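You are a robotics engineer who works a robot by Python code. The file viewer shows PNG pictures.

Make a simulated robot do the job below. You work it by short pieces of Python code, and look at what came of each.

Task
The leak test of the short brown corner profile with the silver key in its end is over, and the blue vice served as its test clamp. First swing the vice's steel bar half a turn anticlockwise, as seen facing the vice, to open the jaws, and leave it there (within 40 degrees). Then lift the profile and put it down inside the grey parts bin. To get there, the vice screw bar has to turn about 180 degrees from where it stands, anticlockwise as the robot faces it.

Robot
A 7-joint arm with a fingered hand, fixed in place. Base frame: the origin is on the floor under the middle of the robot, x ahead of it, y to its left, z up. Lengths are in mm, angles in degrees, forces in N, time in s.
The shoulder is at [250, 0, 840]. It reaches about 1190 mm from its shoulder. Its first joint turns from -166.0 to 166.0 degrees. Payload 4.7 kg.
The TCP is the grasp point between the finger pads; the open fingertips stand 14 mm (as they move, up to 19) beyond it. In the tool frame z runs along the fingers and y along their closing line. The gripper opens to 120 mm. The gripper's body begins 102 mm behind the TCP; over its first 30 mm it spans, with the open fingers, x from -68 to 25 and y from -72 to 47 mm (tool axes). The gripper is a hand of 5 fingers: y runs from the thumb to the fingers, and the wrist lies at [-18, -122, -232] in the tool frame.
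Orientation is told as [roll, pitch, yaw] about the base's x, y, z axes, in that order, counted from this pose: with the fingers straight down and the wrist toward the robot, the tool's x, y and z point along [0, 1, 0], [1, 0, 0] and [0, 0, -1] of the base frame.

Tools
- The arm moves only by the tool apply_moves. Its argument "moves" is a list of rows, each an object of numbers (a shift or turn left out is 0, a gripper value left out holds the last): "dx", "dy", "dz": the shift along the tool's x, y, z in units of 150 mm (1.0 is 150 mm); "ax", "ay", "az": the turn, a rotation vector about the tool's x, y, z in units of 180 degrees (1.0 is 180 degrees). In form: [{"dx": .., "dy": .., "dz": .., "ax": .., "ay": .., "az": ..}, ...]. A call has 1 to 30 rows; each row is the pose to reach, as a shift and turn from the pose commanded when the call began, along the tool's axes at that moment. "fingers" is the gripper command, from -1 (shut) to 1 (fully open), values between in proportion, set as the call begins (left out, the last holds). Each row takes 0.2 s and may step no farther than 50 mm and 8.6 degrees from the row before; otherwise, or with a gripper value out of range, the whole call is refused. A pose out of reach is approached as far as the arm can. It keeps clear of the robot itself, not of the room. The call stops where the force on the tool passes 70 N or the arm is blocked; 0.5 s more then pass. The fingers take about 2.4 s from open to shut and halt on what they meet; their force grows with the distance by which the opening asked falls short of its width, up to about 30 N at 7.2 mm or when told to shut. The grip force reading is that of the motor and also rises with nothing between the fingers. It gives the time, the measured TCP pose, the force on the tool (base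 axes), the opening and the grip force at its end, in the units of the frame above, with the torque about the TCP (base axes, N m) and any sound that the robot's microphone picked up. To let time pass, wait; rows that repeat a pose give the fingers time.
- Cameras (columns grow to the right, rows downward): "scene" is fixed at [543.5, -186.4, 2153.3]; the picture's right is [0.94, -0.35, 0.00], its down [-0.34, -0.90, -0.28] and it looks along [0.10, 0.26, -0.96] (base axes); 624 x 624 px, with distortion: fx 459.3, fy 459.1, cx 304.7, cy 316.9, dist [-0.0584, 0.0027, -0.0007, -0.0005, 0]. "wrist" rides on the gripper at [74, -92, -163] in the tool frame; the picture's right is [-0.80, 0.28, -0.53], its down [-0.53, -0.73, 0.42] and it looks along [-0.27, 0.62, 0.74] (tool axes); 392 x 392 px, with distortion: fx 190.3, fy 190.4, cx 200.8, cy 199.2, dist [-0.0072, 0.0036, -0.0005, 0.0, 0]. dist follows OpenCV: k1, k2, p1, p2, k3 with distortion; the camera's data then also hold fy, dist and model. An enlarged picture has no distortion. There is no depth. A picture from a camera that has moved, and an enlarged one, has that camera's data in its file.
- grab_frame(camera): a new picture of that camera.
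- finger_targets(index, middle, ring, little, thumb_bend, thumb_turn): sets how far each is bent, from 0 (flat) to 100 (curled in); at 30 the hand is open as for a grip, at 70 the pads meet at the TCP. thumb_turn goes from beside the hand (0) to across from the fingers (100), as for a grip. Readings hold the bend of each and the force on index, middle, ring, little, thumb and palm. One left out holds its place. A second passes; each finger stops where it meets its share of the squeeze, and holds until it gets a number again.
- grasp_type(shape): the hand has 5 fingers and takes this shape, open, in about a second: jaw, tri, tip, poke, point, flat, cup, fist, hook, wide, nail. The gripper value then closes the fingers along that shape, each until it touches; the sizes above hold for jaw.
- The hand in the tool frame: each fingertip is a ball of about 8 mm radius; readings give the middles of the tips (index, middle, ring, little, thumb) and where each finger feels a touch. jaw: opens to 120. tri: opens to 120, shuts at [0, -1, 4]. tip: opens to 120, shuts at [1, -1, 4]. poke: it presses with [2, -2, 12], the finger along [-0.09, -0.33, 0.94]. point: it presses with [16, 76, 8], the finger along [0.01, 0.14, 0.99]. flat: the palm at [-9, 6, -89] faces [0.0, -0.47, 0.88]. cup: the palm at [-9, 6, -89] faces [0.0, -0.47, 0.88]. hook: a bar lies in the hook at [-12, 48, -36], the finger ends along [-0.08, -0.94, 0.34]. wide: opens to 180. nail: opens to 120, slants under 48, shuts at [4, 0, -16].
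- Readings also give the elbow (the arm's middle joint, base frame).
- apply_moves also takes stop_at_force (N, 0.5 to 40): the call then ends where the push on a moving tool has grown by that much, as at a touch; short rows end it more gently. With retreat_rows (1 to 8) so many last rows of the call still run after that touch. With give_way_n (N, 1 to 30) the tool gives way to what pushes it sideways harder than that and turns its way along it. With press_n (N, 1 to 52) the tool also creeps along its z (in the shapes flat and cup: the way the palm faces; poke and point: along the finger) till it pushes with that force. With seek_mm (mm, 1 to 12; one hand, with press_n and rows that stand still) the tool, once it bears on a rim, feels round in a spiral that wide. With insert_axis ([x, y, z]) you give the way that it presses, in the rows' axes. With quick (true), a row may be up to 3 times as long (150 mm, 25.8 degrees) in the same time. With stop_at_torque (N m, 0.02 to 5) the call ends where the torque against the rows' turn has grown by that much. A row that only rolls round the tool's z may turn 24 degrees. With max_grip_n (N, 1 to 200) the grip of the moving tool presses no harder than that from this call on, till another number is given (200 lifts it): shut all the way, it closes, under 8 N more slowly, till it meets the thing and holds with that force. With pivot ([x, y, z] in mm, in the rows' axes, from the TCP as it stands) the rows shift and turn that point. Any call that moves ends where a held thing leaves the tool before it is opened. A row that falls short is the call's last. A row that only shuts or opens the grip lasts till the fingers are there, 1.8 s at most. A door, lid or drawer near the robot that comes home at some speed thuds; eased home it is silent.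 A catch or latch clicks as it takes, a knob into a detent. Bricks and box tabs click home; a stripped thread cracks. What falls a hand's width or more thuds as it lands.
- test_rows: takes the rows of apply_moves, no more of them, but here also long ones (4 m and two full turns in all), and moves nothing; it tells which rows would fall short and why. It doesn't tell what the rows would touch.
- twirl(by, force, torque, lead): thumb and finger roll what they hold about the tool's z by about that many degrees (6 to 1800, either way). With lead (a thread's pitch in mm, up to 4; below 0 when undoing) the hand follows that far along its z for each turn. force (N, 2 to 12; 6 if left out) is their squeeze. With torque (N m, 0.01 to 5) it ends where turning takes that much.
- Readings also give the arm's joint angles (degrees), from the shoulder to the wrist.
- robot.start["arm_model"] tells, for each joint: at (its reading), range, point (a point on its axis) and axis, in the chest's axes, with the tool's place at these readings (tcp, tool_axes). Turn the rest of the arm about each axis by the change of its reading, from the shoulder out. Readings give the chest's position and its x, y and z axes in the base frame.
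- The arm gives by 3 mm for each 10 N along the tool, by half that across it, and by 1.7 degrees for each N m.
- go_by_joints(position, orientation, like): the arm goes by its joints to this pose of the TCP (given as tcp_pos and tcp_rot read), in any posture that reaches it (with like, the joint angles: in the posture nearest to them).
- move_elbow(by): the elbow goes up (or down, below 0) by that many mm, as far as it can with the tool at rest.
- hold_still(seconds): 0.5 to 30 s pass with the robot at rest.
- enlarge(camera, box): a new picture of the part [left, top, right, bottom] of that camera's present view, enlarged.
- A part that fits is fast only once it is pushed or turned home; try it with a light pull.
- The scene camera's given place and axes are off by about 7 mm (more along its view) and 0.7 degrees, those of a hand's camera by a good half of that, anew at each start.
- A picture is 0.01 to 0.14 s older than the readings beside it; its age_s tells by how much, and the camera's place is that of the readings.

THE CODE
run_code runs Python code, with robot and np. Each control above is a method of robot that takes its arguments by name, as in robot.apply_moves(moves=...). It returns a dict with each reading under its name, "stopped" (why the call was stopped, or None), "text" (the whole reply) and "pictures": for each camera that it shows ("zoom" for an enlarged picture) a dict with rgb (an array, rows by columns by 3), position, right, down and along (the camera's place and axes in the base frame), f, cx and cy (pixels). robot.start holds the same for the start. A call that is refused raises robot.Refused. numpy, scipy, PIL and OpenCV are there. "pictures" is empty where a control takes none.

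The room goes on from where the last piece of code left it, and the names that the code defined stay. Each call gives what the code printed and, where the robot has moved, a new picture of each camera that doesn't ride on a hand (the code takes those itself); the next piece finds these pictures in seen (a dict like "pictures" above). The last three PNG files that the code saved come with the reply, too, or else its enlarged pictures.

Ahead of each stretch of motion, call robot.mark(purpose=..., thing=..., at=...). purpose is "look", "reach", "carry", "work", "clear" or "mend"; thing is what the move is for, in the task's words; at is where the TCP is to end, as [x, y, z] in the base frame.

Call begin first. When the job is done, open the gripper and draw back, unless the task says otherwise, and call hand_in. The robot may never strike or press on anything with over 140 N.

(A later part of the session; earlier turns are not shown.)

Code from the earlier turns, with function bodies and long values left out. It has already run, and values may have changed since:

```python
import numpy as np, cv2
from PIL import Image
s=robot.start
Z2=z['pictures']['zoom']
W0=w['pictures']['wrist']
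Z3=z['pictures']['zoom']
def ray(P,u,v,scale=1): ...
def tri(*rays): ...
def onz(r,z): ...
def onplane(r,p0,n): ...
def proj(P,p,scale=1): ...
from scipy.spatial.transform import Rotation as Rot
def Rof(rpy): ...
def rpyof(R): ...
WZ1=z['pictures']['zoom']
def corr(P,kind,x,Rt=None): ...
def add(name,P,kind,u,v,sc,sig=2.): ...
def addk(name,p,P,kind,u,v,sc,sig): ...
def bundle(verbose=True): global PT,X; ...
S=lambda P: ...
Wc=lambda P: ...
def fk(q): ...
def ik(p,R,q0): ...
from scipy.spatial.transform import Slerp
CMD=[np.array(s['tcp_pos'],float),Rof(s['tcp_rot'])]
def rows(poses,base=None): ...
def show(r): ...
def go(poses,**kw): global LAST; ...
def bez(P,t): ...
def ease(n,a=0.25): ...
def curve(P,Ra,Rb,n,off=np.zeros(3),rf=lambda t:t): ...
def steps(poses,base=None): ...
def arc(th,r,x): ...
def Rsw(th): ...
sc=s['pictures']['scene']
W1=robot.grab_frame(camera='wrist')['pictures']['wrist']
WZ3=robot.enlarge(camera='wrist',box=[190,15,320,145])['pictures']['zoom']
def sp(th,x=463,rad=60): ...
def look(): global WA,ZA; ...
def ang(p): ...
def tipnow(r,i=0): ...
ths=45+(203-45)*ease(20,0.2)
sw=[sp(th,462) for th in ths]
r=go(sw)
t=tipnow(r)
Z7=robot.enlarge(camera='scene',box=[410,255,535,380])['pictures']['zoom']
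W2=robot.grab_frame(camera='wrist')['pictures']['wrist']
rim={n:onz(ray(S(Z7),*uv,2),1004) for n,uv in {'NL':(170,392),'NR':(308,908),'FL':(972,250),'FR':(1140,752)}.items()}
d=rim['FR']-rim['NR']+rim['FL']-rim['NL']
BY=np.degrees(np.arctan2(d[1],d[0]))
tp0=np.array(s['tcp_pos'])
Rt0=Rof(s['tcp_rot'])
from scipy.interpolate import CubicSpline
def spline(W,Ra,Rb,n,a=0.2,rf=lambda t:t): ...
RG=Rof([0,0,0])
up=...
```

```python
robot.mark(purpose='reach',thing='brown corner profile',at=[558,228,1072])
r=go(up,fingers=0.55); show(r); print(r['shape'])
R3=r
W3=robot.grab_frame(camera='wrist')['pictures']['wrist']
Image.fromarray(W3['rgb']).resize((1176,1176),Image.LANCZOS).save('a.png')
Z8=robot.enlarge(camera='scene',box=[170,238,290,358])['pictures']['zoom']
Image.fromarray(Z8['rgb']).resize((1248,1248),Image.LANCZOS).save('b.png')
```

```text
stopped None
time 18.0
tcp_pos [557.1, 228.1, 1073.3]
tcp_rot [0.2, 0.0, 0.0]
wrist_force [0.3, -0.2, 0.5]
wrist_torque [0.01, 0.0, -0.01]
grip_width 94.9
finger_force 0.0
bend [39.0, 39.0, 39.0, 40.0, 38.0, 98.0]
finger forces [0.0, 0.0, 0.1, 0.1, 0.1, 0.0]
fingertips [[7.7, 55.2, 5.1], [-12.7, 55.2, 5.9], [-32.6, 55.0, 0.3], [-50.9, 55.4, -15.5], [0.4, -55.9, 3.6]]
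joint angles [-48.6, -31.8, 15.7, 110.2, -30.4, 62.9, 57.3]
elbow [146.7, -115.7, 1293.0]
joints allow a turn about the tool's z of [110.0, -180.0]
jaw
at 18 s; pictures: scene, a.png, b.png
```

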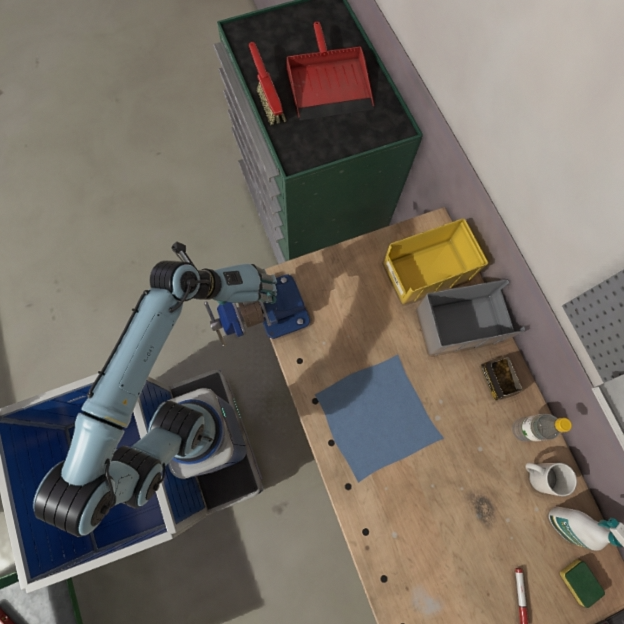

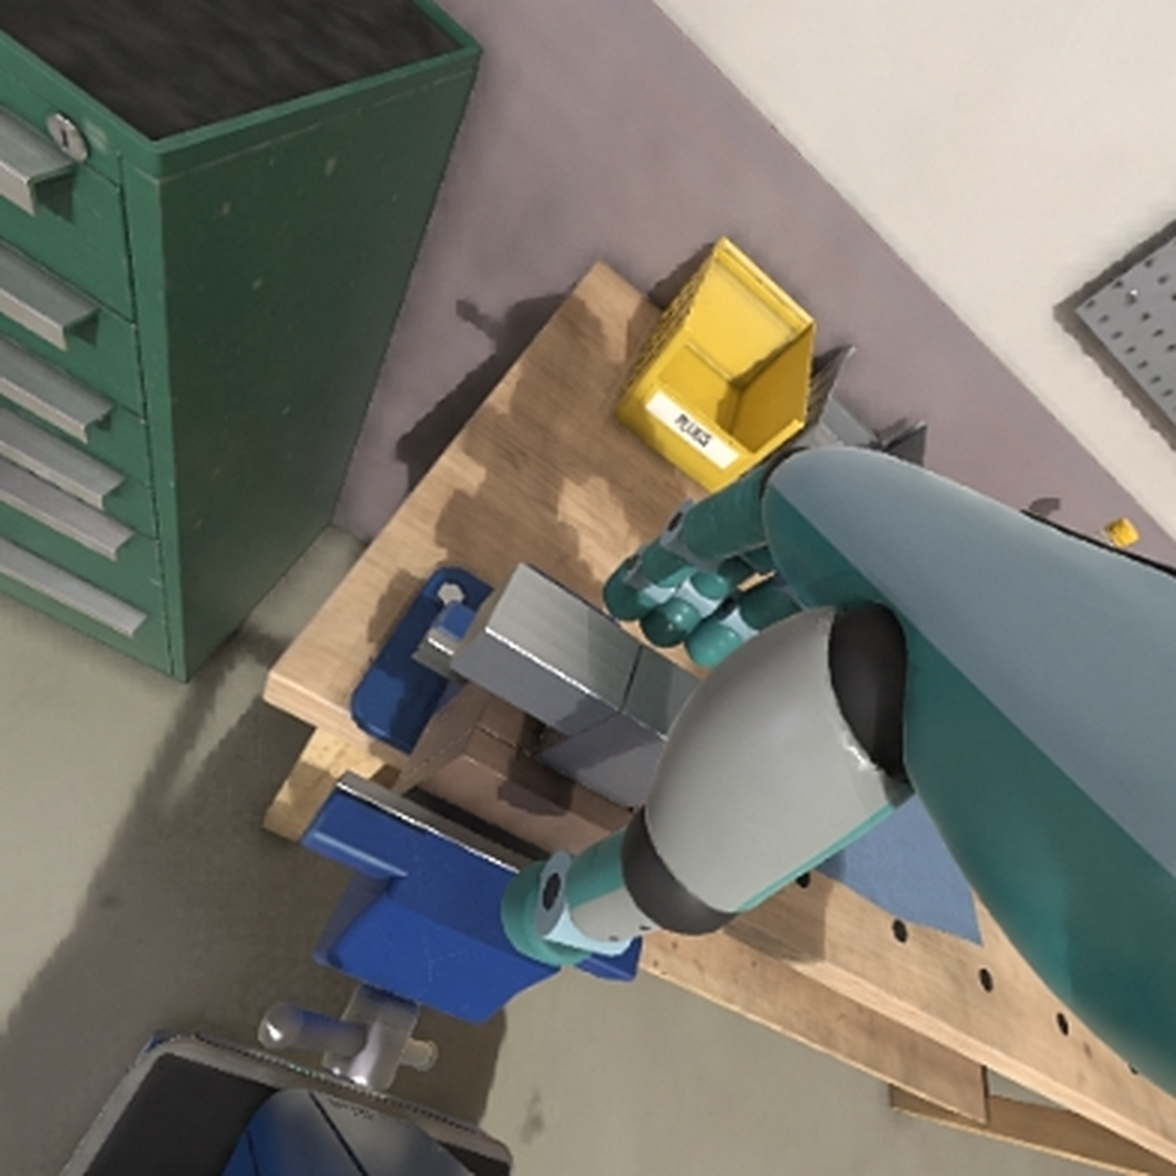

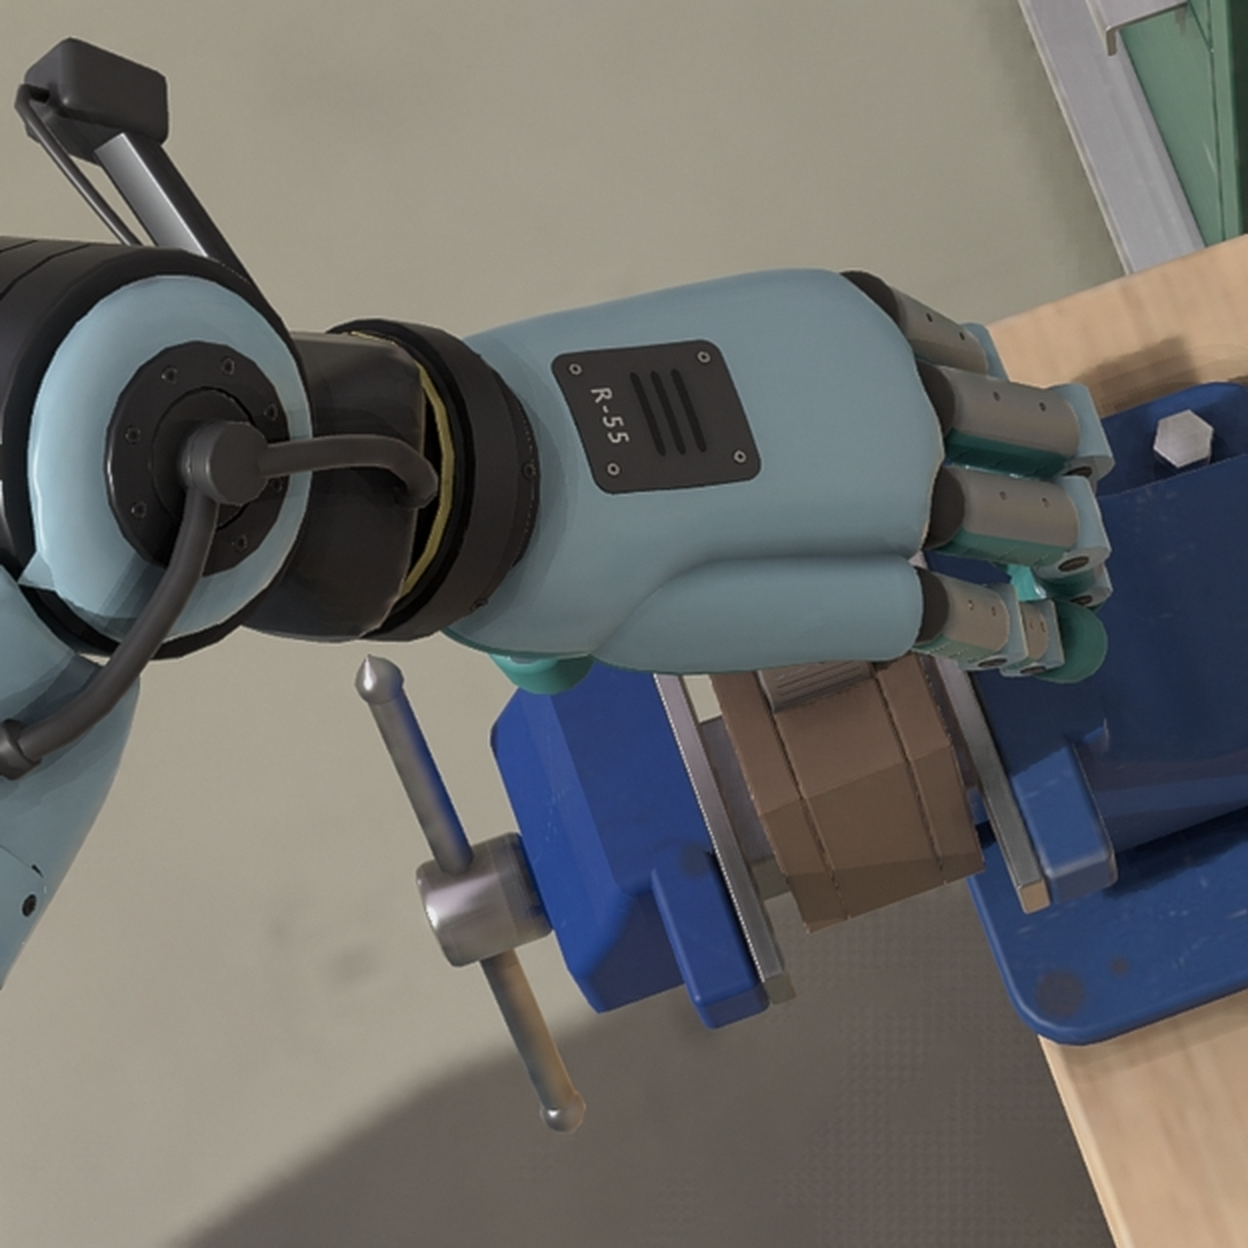

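```python
print(onz(ray(Wc(W3),485,628,3),1105),onz(ray(Wc(W3),522,563,3),1105))
b=onplane(ray(S(Z8),379,682,2),[451,0,0],[1,0,0]); print(b,ang(b))
robot.mark(purpose='reach',thing='brown corner profile',at=[558,228,1034])
dn=[(np.array([558,228,z],float),RG) for z in (1062,1052,1042,1034)]
r=go(dn,stop_at_force=5); print(r['stopped'],r['tcp_pos'],r['wrist_force'],r['finger forces'])
if not r['stopped']:
    r=go([dn[-1]],fingers=-1); show(r); print(r['text'])
W4=robot.grab_frame(camera='wrist')['pictures']['wrist']
Image.fromarray(W4['rgb']).resize((1176,1176),Image.LANCZOS).save('a.png')
Z9=robot.enlarge(camera='scene',box=[170,238,290,358])['pictures']['zoom']
Image.fromarray(Z9['rgb']).save('b.png')
```

```text
[ 543.4  283.6 1105. ] [ 568.   283.1 1105. ]
[451.  262.7 986.7] (np.float64(35.74979735388316), np.float64(76.03856604560706))
None [560.1, 227.0, 1034.0] [-0.4, 0.3, 0.2] [0.1, 0.1, 0.0, 0.1, 0.1, 0.0]
stopped None
time 22.4
tcp_pos [557.1, 228.3, 1034.6]
tcp_rot [0.2, 0.1, -0.1]
wrist_force [-0.6, 0.1, 1.2]
wrist_torque [0.0, 0.02, 0.01]
grip_width 42.1
finger_force 30.0
bend [56.0, 57.0, 58.0, 61.0, 55.0, 100.0]
finger forces [14.9, 7.0, 3.9, 0.5, 26.7, 0.1]
fingertips [[6.3, 28.8, 5.2], [-13.9, 27.9, 3.4], [-33.1, 26.3, 1.5], [-49.9, 24.8, -13.8], [1.7, -33.3, 3.6]]
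joint angles [-48.6, -32.9, 18.1, 113.8, -31.8, 58.7, 60.1]
elbow [148.0, -113.2, 1292.3]
mean force [-0.03, 0.09, 0.19]
touch [[6.6, 24.2, 5.2], [-12.7, 21.8, 4.3], [-33.1, 20.2, 1.1], [-50.0, 18.1, -14.5], [1.4, -27.3, 4.5]]
joints allow a turn about the tool's z of [130.0, -210.0]
time: 22.4
tcp_pos: [557.1, 228.3, 1034.6]
tcp_rot: [0.2, 0.1, -0.1]
wrist_force: [-0.6, 0.1, 1.2]
mean force: [-0.03, 0.09, 0.19]
wrist_torque: [0.0, 0.02, 0.01]
grip_width: 42.1
finger_force: 30.0
shape: jaw
bend: [56.0, 57.0, 58.0, 61.0, 55.0, 100.0]
finger forces: [14.9, 7.0, 3.9, 0.5, 26.7, 0.1]
fingertips: [[6.3, 28.8, 5.2], [-13.9, 27.9, 3.4], [-33.1, 26.3, 1.5], [-49.9, 24.8, -13.8], [1.7, -33.3, 3.6]]
touch: [[6.6, 24.2, 5.2], [-12.7, 21.8, 4.3], [-33.1, 20.2, 1.1], [-50.0, 18.1, -14.5], [1.4, -27.3, 4.5]]
joint angles: [-48.6, -32.9, 18.1, 113.8, -31.8, 58.7, 60.1]
elbow: [148.0, -113.2, 1292.3]
joints allow a turn about the tool's z of: [130.0, -210.0]
chest position: [251.0, -0.3, 840.2]
chest axes: [[1.0, 0.0, -0.0001], [0.0, 1.0, 0.0], [0.0001, 0.0, 1.0]]
at 22 s; pictures: scene, a.png, b.png
```

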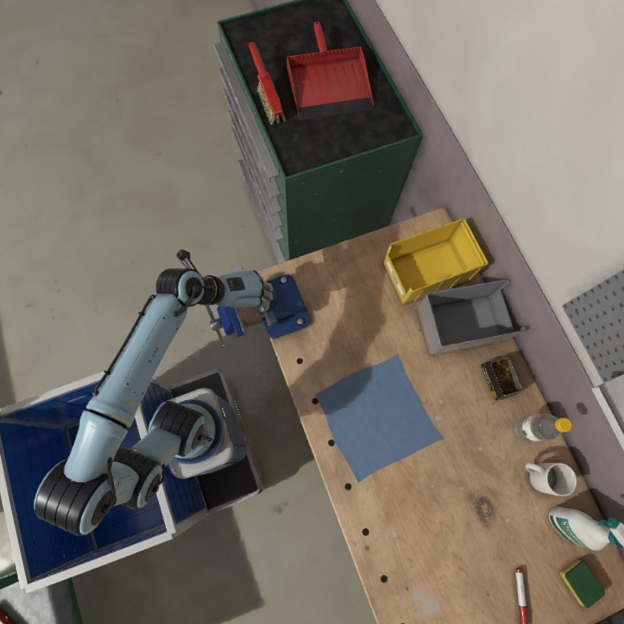

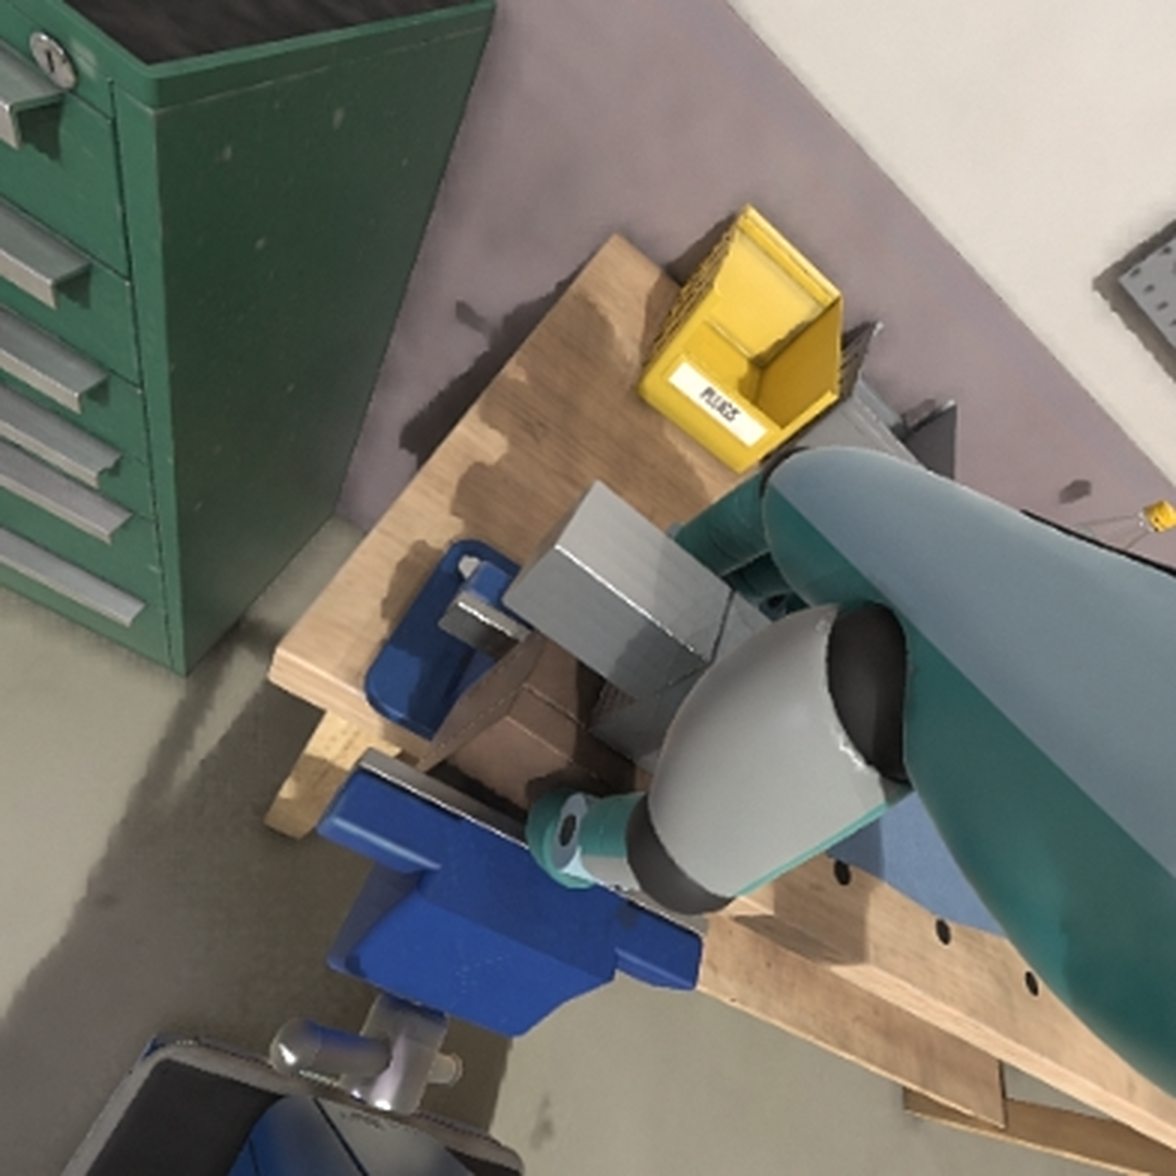

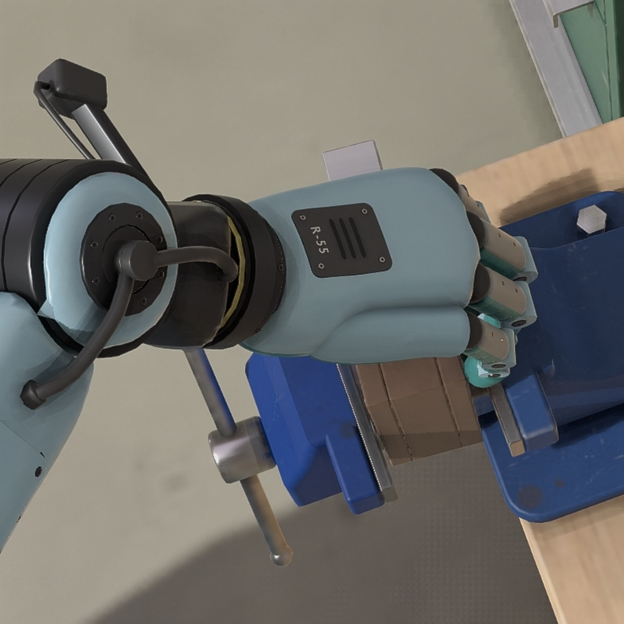

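```python
RB=Rof([0,0,-7])
BC=np.array([1113.,-17.6,0]); ey=np.array([-np.sin(np.radians(BY)),np.cos(np.radians(BY)),0])
PL=BC+8*ey; print(PL)
lift=[(np.array([557.5,228,z],float),RG) for z in (1038,1046,1058,1074,1092,1110)]
W=[[557.5,228,1110],[566,225,1134],[600,210,1153],[700,167,1165],[850,103,1168],[1020,30,1158],[1095,-1,1142],[PL[0],PL[1],1118]]
W=np.array(W,float); c=np.r_[0,np.cumsum(np.linalg.norm(np.diff(W,axis=0),axis=1))]
cs=CubicSpline(c,W,bc_type='natural')
v=np.array([19,23,28,33,38,42,44,44,44,44,44,44,42,38,33,28,22,16,11,6.]); d=np.cumsum(v)/v.sum()*c[-1]
sl=Slerp([0,1],Rot.from_matrix([RG,RB]))
car=lift+[(cs(x),sl(min(1,x/c[-1])).as_matrix()) for x in d]
print(steps(car),len(car))
for p,R in car: print(p,end=' ')
robot.mark(purpose='carry',thing='brown corner profile',at=[float(PL[0].round()),float(PL[1].round()),1118])
r=go(car); print(); show(r)
R5=r
W5=robot.grab_frame(camera='wrist')['pictures']['wrist']
Image.fromarray(W5['rgb']).resize((1176,1176),Image.LANCZOS).save('a.png')
Z10=robot.enlarge(camera='scene',box=[400,235,560,395])['pictures']['zoom']
Image.fromarray(Z10['rgb']).resize((1248,1248),Image.LANCZOS).save('b.png')
```

```text
[1114.4   -9.7    0. ]
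(np.float64(44.06351238803914), np.float64(0.4790046656298721)) 26
[ 557.5  228.  1038. ] [ 557.5  228.  1046. ] [ 557.5  228.  1058. ] [ 557.5  228.  1074. ] [ 557.5  228.  1092. ] [ 557.5  228.  1110. ] [ 563.   226.2 1128.4] [ 576.9  220.3 1144. ] [ 602.2  209.  1153.6] [ 632.7  195.6 1159.8] [ 667.   180.9 1163.4] [ 704.8  165.  1165.2] [ 745.   148.  1166.9] [ 785.5  130.7 1168.1] [ 825.9  113.4 1168.5] [ 865.7   96.2 1167.4] [ 904.9   79.1 1164.9] [ 944.3   62.  1161.9] [ 983.    45.5 1159.4] [1019.3   30.3 1158. ] [1051.7   17.  1156.9] [1077.3    6.5 1151.9] [1094.5   -0.8 1142.5] [1104.7   -5.3 1131.6] [1111.    -8.2 1122.9] [1114.4   -9.7 1118. ] 
stopped None
time 28.1
tcp_pos [1114.8, -9.4, 1119.6]
tcp_rot [0.0, 0.1, -6.9]
wrist_force [-0.3, -0.4, -4.3]
wrist_torque [0.02, -0.01, -0.03]
grip_width 37.6
finger_force 30.5
bend [57.0, 57.0, 59.0, 61.0, 55.0, 100.0]
finger forces [14.8, 8.4, 5.3, 2.0, 30.4, 0.0]
fingertips [[6.6, 28.1, 4.8], [-12.9, 27.2, 5.4], [-31.4, 26.3, 0.9], [-49.6, 25.1, -14.7], [0.5, -33.4, 3.4]]
joint angles [0.9, 38.5, 0.1, 35.9, -3.9, 68.9, 6.2]
elbow [587.8, -7.0, 1196.3]
touch [[8.4, 23.4, 4.7], [-11.9, 21.5, 5.1], [-31.6, 19.6, 0.6], [-48.8, 19.1, -15.3], [0.6, -27.5, 3.7]]
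joints allow a turn about the tool's z of [40.0, -30.0]
at 28 s; pictures: scene, a.png, b.png
```

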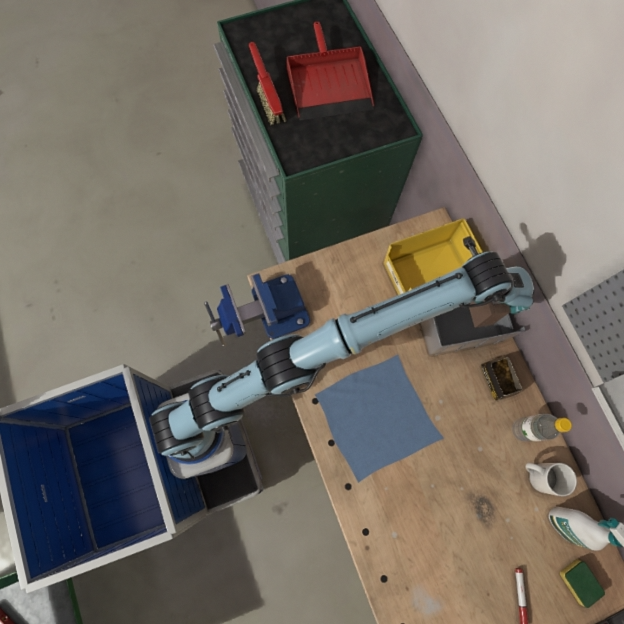

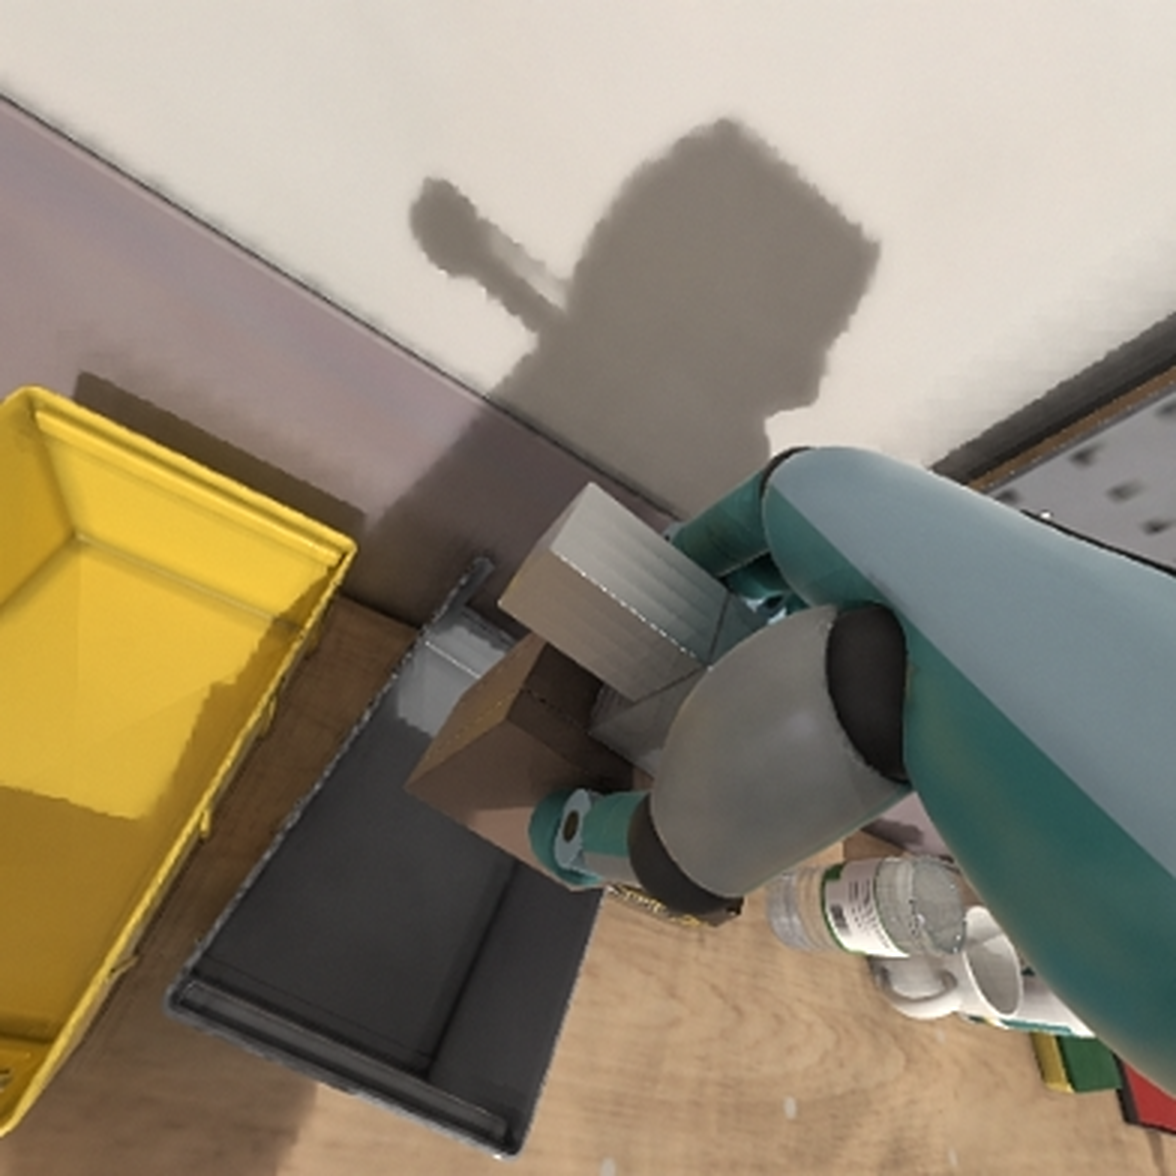

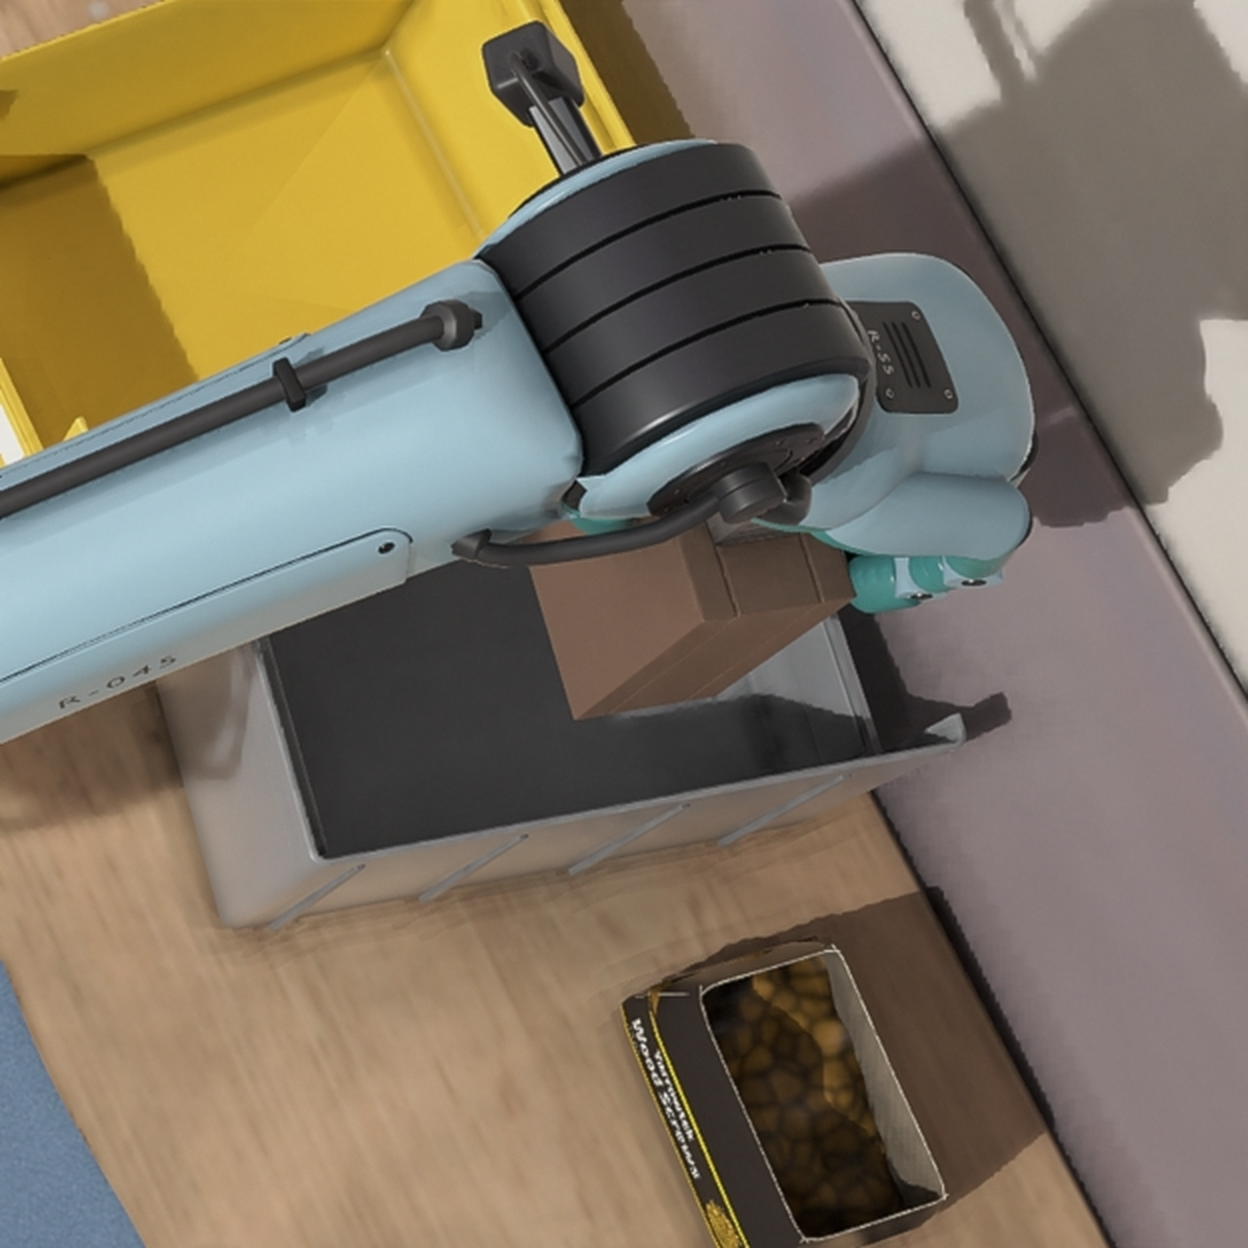

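```python
for n,a,b in [('NL',(170,392),(168,1008)),('NR',(308,908),(516,1155)),('FL',(972,250),(482,560))]:
    print(n,tri(ray(S(Z7),*a,2),ray(Wc(W5),*b,3)),onz(ray(Wc(W5),*b,3),1004))
ex=np.array([np.cos(np.radians(BY)),np.sin(np.radians(BY)),0])
def inbin(p): return np.array([(p-BC)@ex,(p-BC)@ey,p[2]])
print('bot-+',inbin(onz(ray(Wc(W5),406,787,3),1025)),'top-+',inbin(onz(ray(Wc(W5),507,720,3),1136)))
print('bot--',inbin(onz(ray(S(Z10),575,719,2),1025)),'top--',inbin(onz(ray(S(Z10),706,620,2),1136)))
print('floor',inbin(onz(ray(Wc(W5),432,1062,3),881)))
print({k:inbin(v) for k,v in rim.items()})
```

```text
NL (array([1010.1,   71.7, 1012.3]), [1.5, 1.5]) [1010.    70.2 1004. ]
NR (array([ 985.5,  -69.6, 1003.8]), [0.2, 0.2]) [ 985.7  -69.6 1004. ]
FL (array([1233.9,   32.3, 1008.8]), [3.0, 3.0]) [1233.8   30.9 1004. ]
bot-+ [ -24.4   41.4 1025. ] top-+ [ -26.5   43.1 1136. ]
bot-- [ -23.7  -44.5 1025. ] top-- [ -24.1  -42.8 1136. ]
floor [-105.2  -72.1  881. ]
{'NL': array([-114.9,   73.6, 1004. ]), 'NR': array([-116.6,  -73.5, 1004. ]), 'FL': array([ 116.2,   73.4, 1004. ]), 'FR': array([ 115.8,  -73.3, 1004. ])}
at 28 s; pictures: none, as the robot has not moved
```

```python
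robot.mark(purpose='carry',thing='brown corner profile',at=[1114,-10,976])
P=lambda z:(np.array([PL[0],PL[1],z],float),RB)
r=go([P(z) for z in (1111,1096,1076,1054,1032,1013,1000,993)]); print(r['stopped'],r['tcp_pos'],r['wrist_force'])
if not r['stopped'] and r['wrist_force'][2]<-2.5:
    r=go([P(z) for z in (988,984,980,977,974,971,968)],stop_at_force=4); show(r)
W6=robot.grab_frame(camera='wrist')['pictures']['wrist']
Image.fromarray(W6['rgb']).resize((784,784),Image.LANCZOS).save('a.png')
```

```text
None [1113.5, -9.9, 995.0] [-0.2, 0.6, -3.5]
stopped stopped in row 7: the force on the tool changed by as much as was asked; the commanded pose now lies on the row's line, as far along as the tool got
time 32.1
tcp_pos [1113.7, -10.0, 975.6]
tcp_rot [0.1, 0.1, -6.9]
wrist_force [-0.4, -0.8, -0.4]
wrist_torque [0.06, 0.05, 0.01]
grip_width 37.6
finger_force 29.8
bend [57.0, 57.0, 59.0, 61.0, 55.0, 100.0]
finger forces [15.3, 8.6, 5.4, 1.2, 30.4, 0.0]
fingertips [[6.6, 28.1, 4.8], [-12.9, 27.2, 5.4], [-31.4, 26.3, 0.9], [-49.6, 25.1, -14.7], [-0.8, -32.6, 3.8]]
joint angles [1.0, 28.3, 12.4, 55.3, -4.9, 47.5, 8.0]
elbow [556.5, -8.0, 1215.5]
touch [[7.8, 22.7, 5.0], [-13.6, 22.1, 5.0], [-32.2, 19.8, 2.0], [-50.1, 19.5, -15.5], [-0.2, -27.9, 3.7]]
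joints allow a turn about the tool's z of [80.0, -70.0]
stopped in row 7 the force on the tool changed by as much as was asked; the commanded pose now lies on the row's line, as far along as the tool got
at 32 s; pictures: scene, a.png
```

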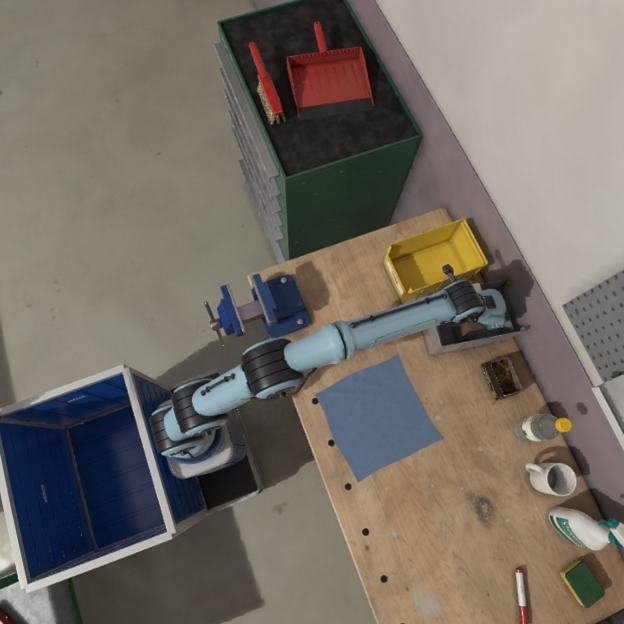

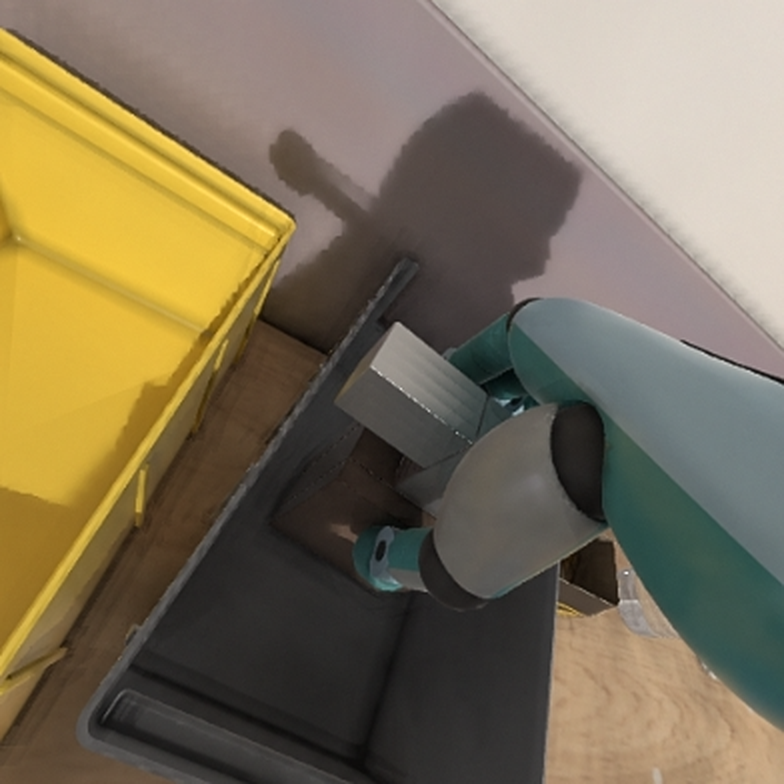

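```python
robot.mark(purpose='clear',thing='brown corner profile',at=[960,10,1190])
r=go([(CMD[0].copy(),CMD[1].copy())],fingers=0.42); print(r['stopped'],r['grip_width'],r['finger forces'],r['wrist_force'])
assert r['grip_width']>72
p0=CMD[0].copy()
out=spline([p0,p0+[0,0,45],p0+[0,0,90],[1100,-8,1125],[1045,0,1168],[960,10,1190]],CMD[1],RB,14,0.25)
print(steps(out))
for p,R in out: print(p,end=' ')
r=go(out); print(); show(r)
W7=robot.grab_frame(camera='wrist')['pictures']['wrist']
Image.fromarray(W7['rgb']).resize((1176,1176),Image.LANCZOS).save('a.png')
Z11=robot.enlarge(camera='scene',box=[410,255,535,380])['pictures']['zoom']
Image.fromarray(Z11['rgb']).save('b.png')
Z12=robot.enlarge(camera='scene',box=[200,258,290,348])['pictures']['zoom']
Image.fromarray(Z12['rgb']).save('c.png')
```

```text
None 86.1 [0.1, 0.1, 0.0, 0.0, 0.1, 0.1] [-0.6, 0.1, -0.5]
(np.float64(27.16503288412081), np.float64(0.015094429350521328))
[1113.7  -10.   983.6] [1113.6  -10.   999.3] [1113.7  -10.  1022.8] [1114.   -10.  1049.9] [1113.    -9.9 1077.1] [1108.6   -9.3 1103.8] [1097.8   -7.7 1128.5] [1079.3   -4.9 1148.1] [1056.6   -1.6 1162.6] [1031.8    1.7 1173.1] [1005.9    4.8 1180.7] [ 983.1    7.4 1185.7] [ 967.8    9.1 1188.6] [ 960.   10. 1190.] 
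stopped None
time 37.5
tcp_pos [959.9, 11.8, 1189.6]
tcp_rot [-0.1, -0.2, -7.0]
wrist_force [0.1, 0.1, 1.1]
wrist_torque [-0.01, -0.01, 0.03]
grip_width 85.8
finger_force 0.0
bend [41.0, 42.0, 41.0, 42.0, 42.0, 99.0]
finger forces [0.0, 0.0, 0.1, 0.0, 0.0, 0.0]
fingertips [[7.0, 51.2, 4.9], [-13.0, 50.3, 5.1], [-32.7, 52.2, 0.4], [-51.1, 54.1, -15.8], [-0.5, -51.9, 3.9]]
joint angles [-0.9, 12.3, 6.2, 60.4, -5.4, 64.3, 8.6]
elbow [420.0, 2.5, 1295.7]
joints allow a turn about the tool's z of [80.0, -90.0]
at 37 s; pictures: scene, a.png, b.png, c.png
```

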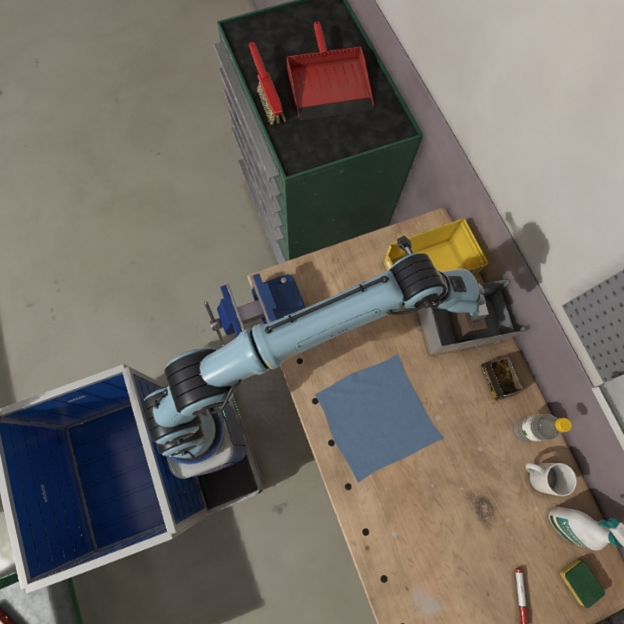

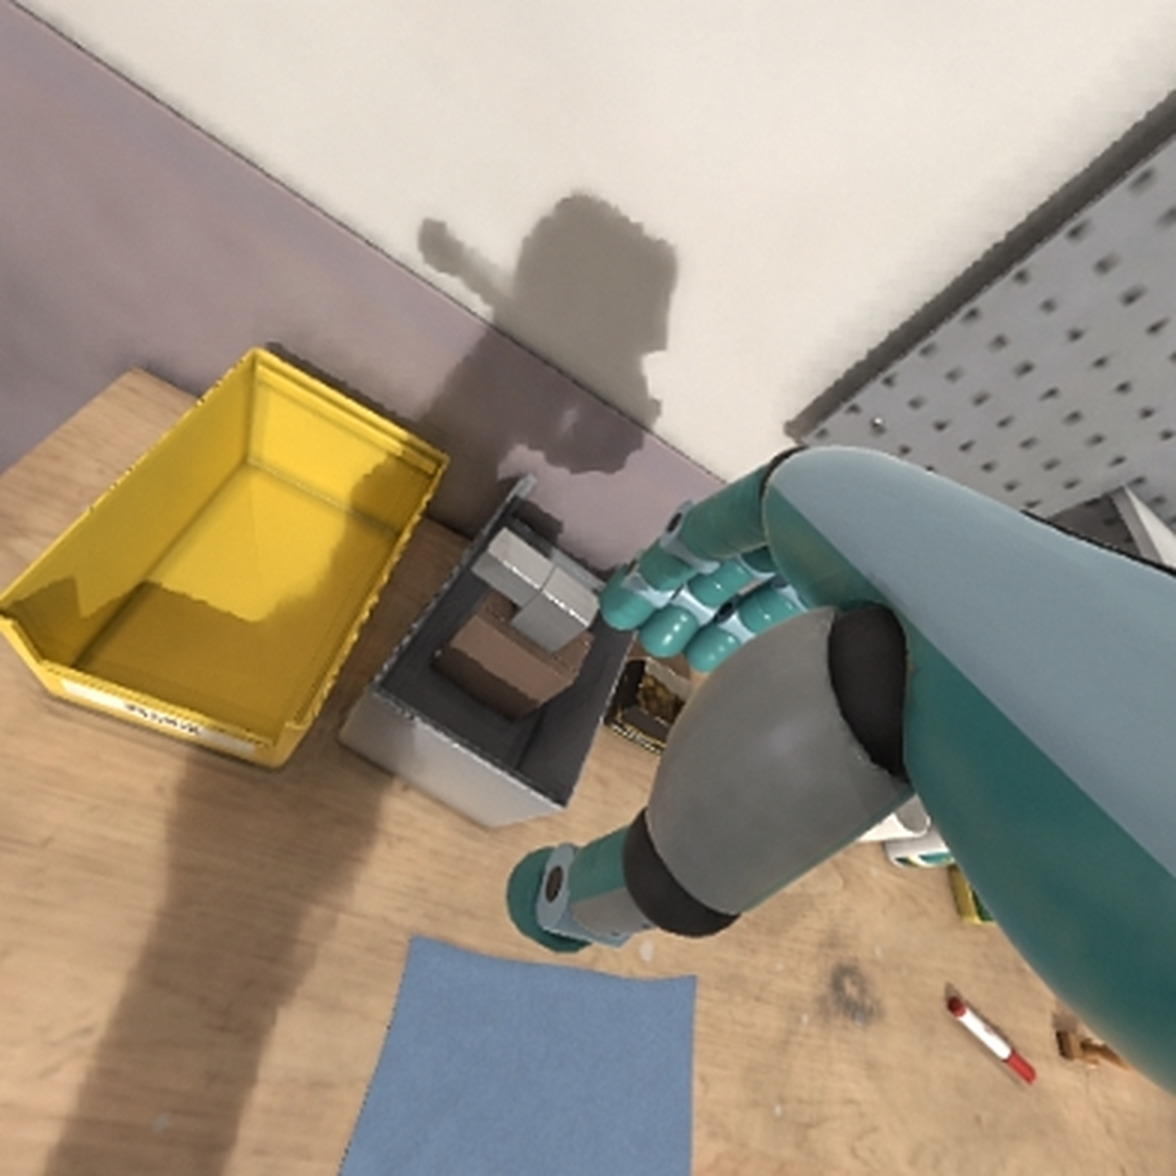

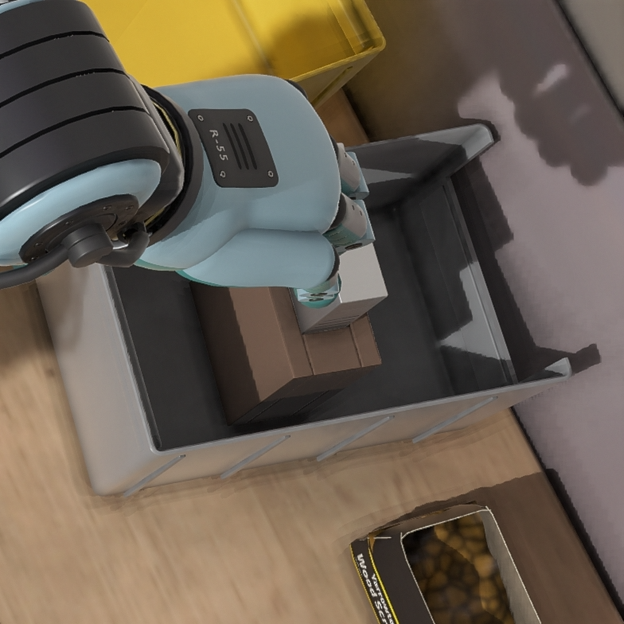

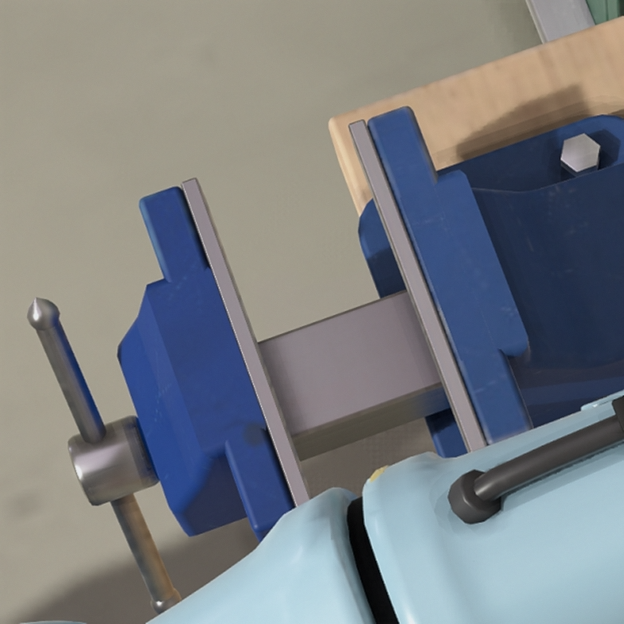

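```python
b=onplane(ray(S(Z12),43,314,1),[451,0,0],[1,0,0]); print('turned',ang(b)[0]+180-30.1)
print(onz(ray(S(Z11),154,454,1),1004),rim['NR'],onz(ray(S(Z11),570,376,1),1004),rim['FR'])
```

```text
turned 187.7930512536546
[ 985.4  -69.7 1004. ] [ 985.3  -69.6 1004. ] [1214.3 -110.2 1004. ] [1214.2 -110.  1004. ]
at 37 s; pictures: none, as the robot has not moved
```

Request:
hand_in()

```text
Handed in.
```

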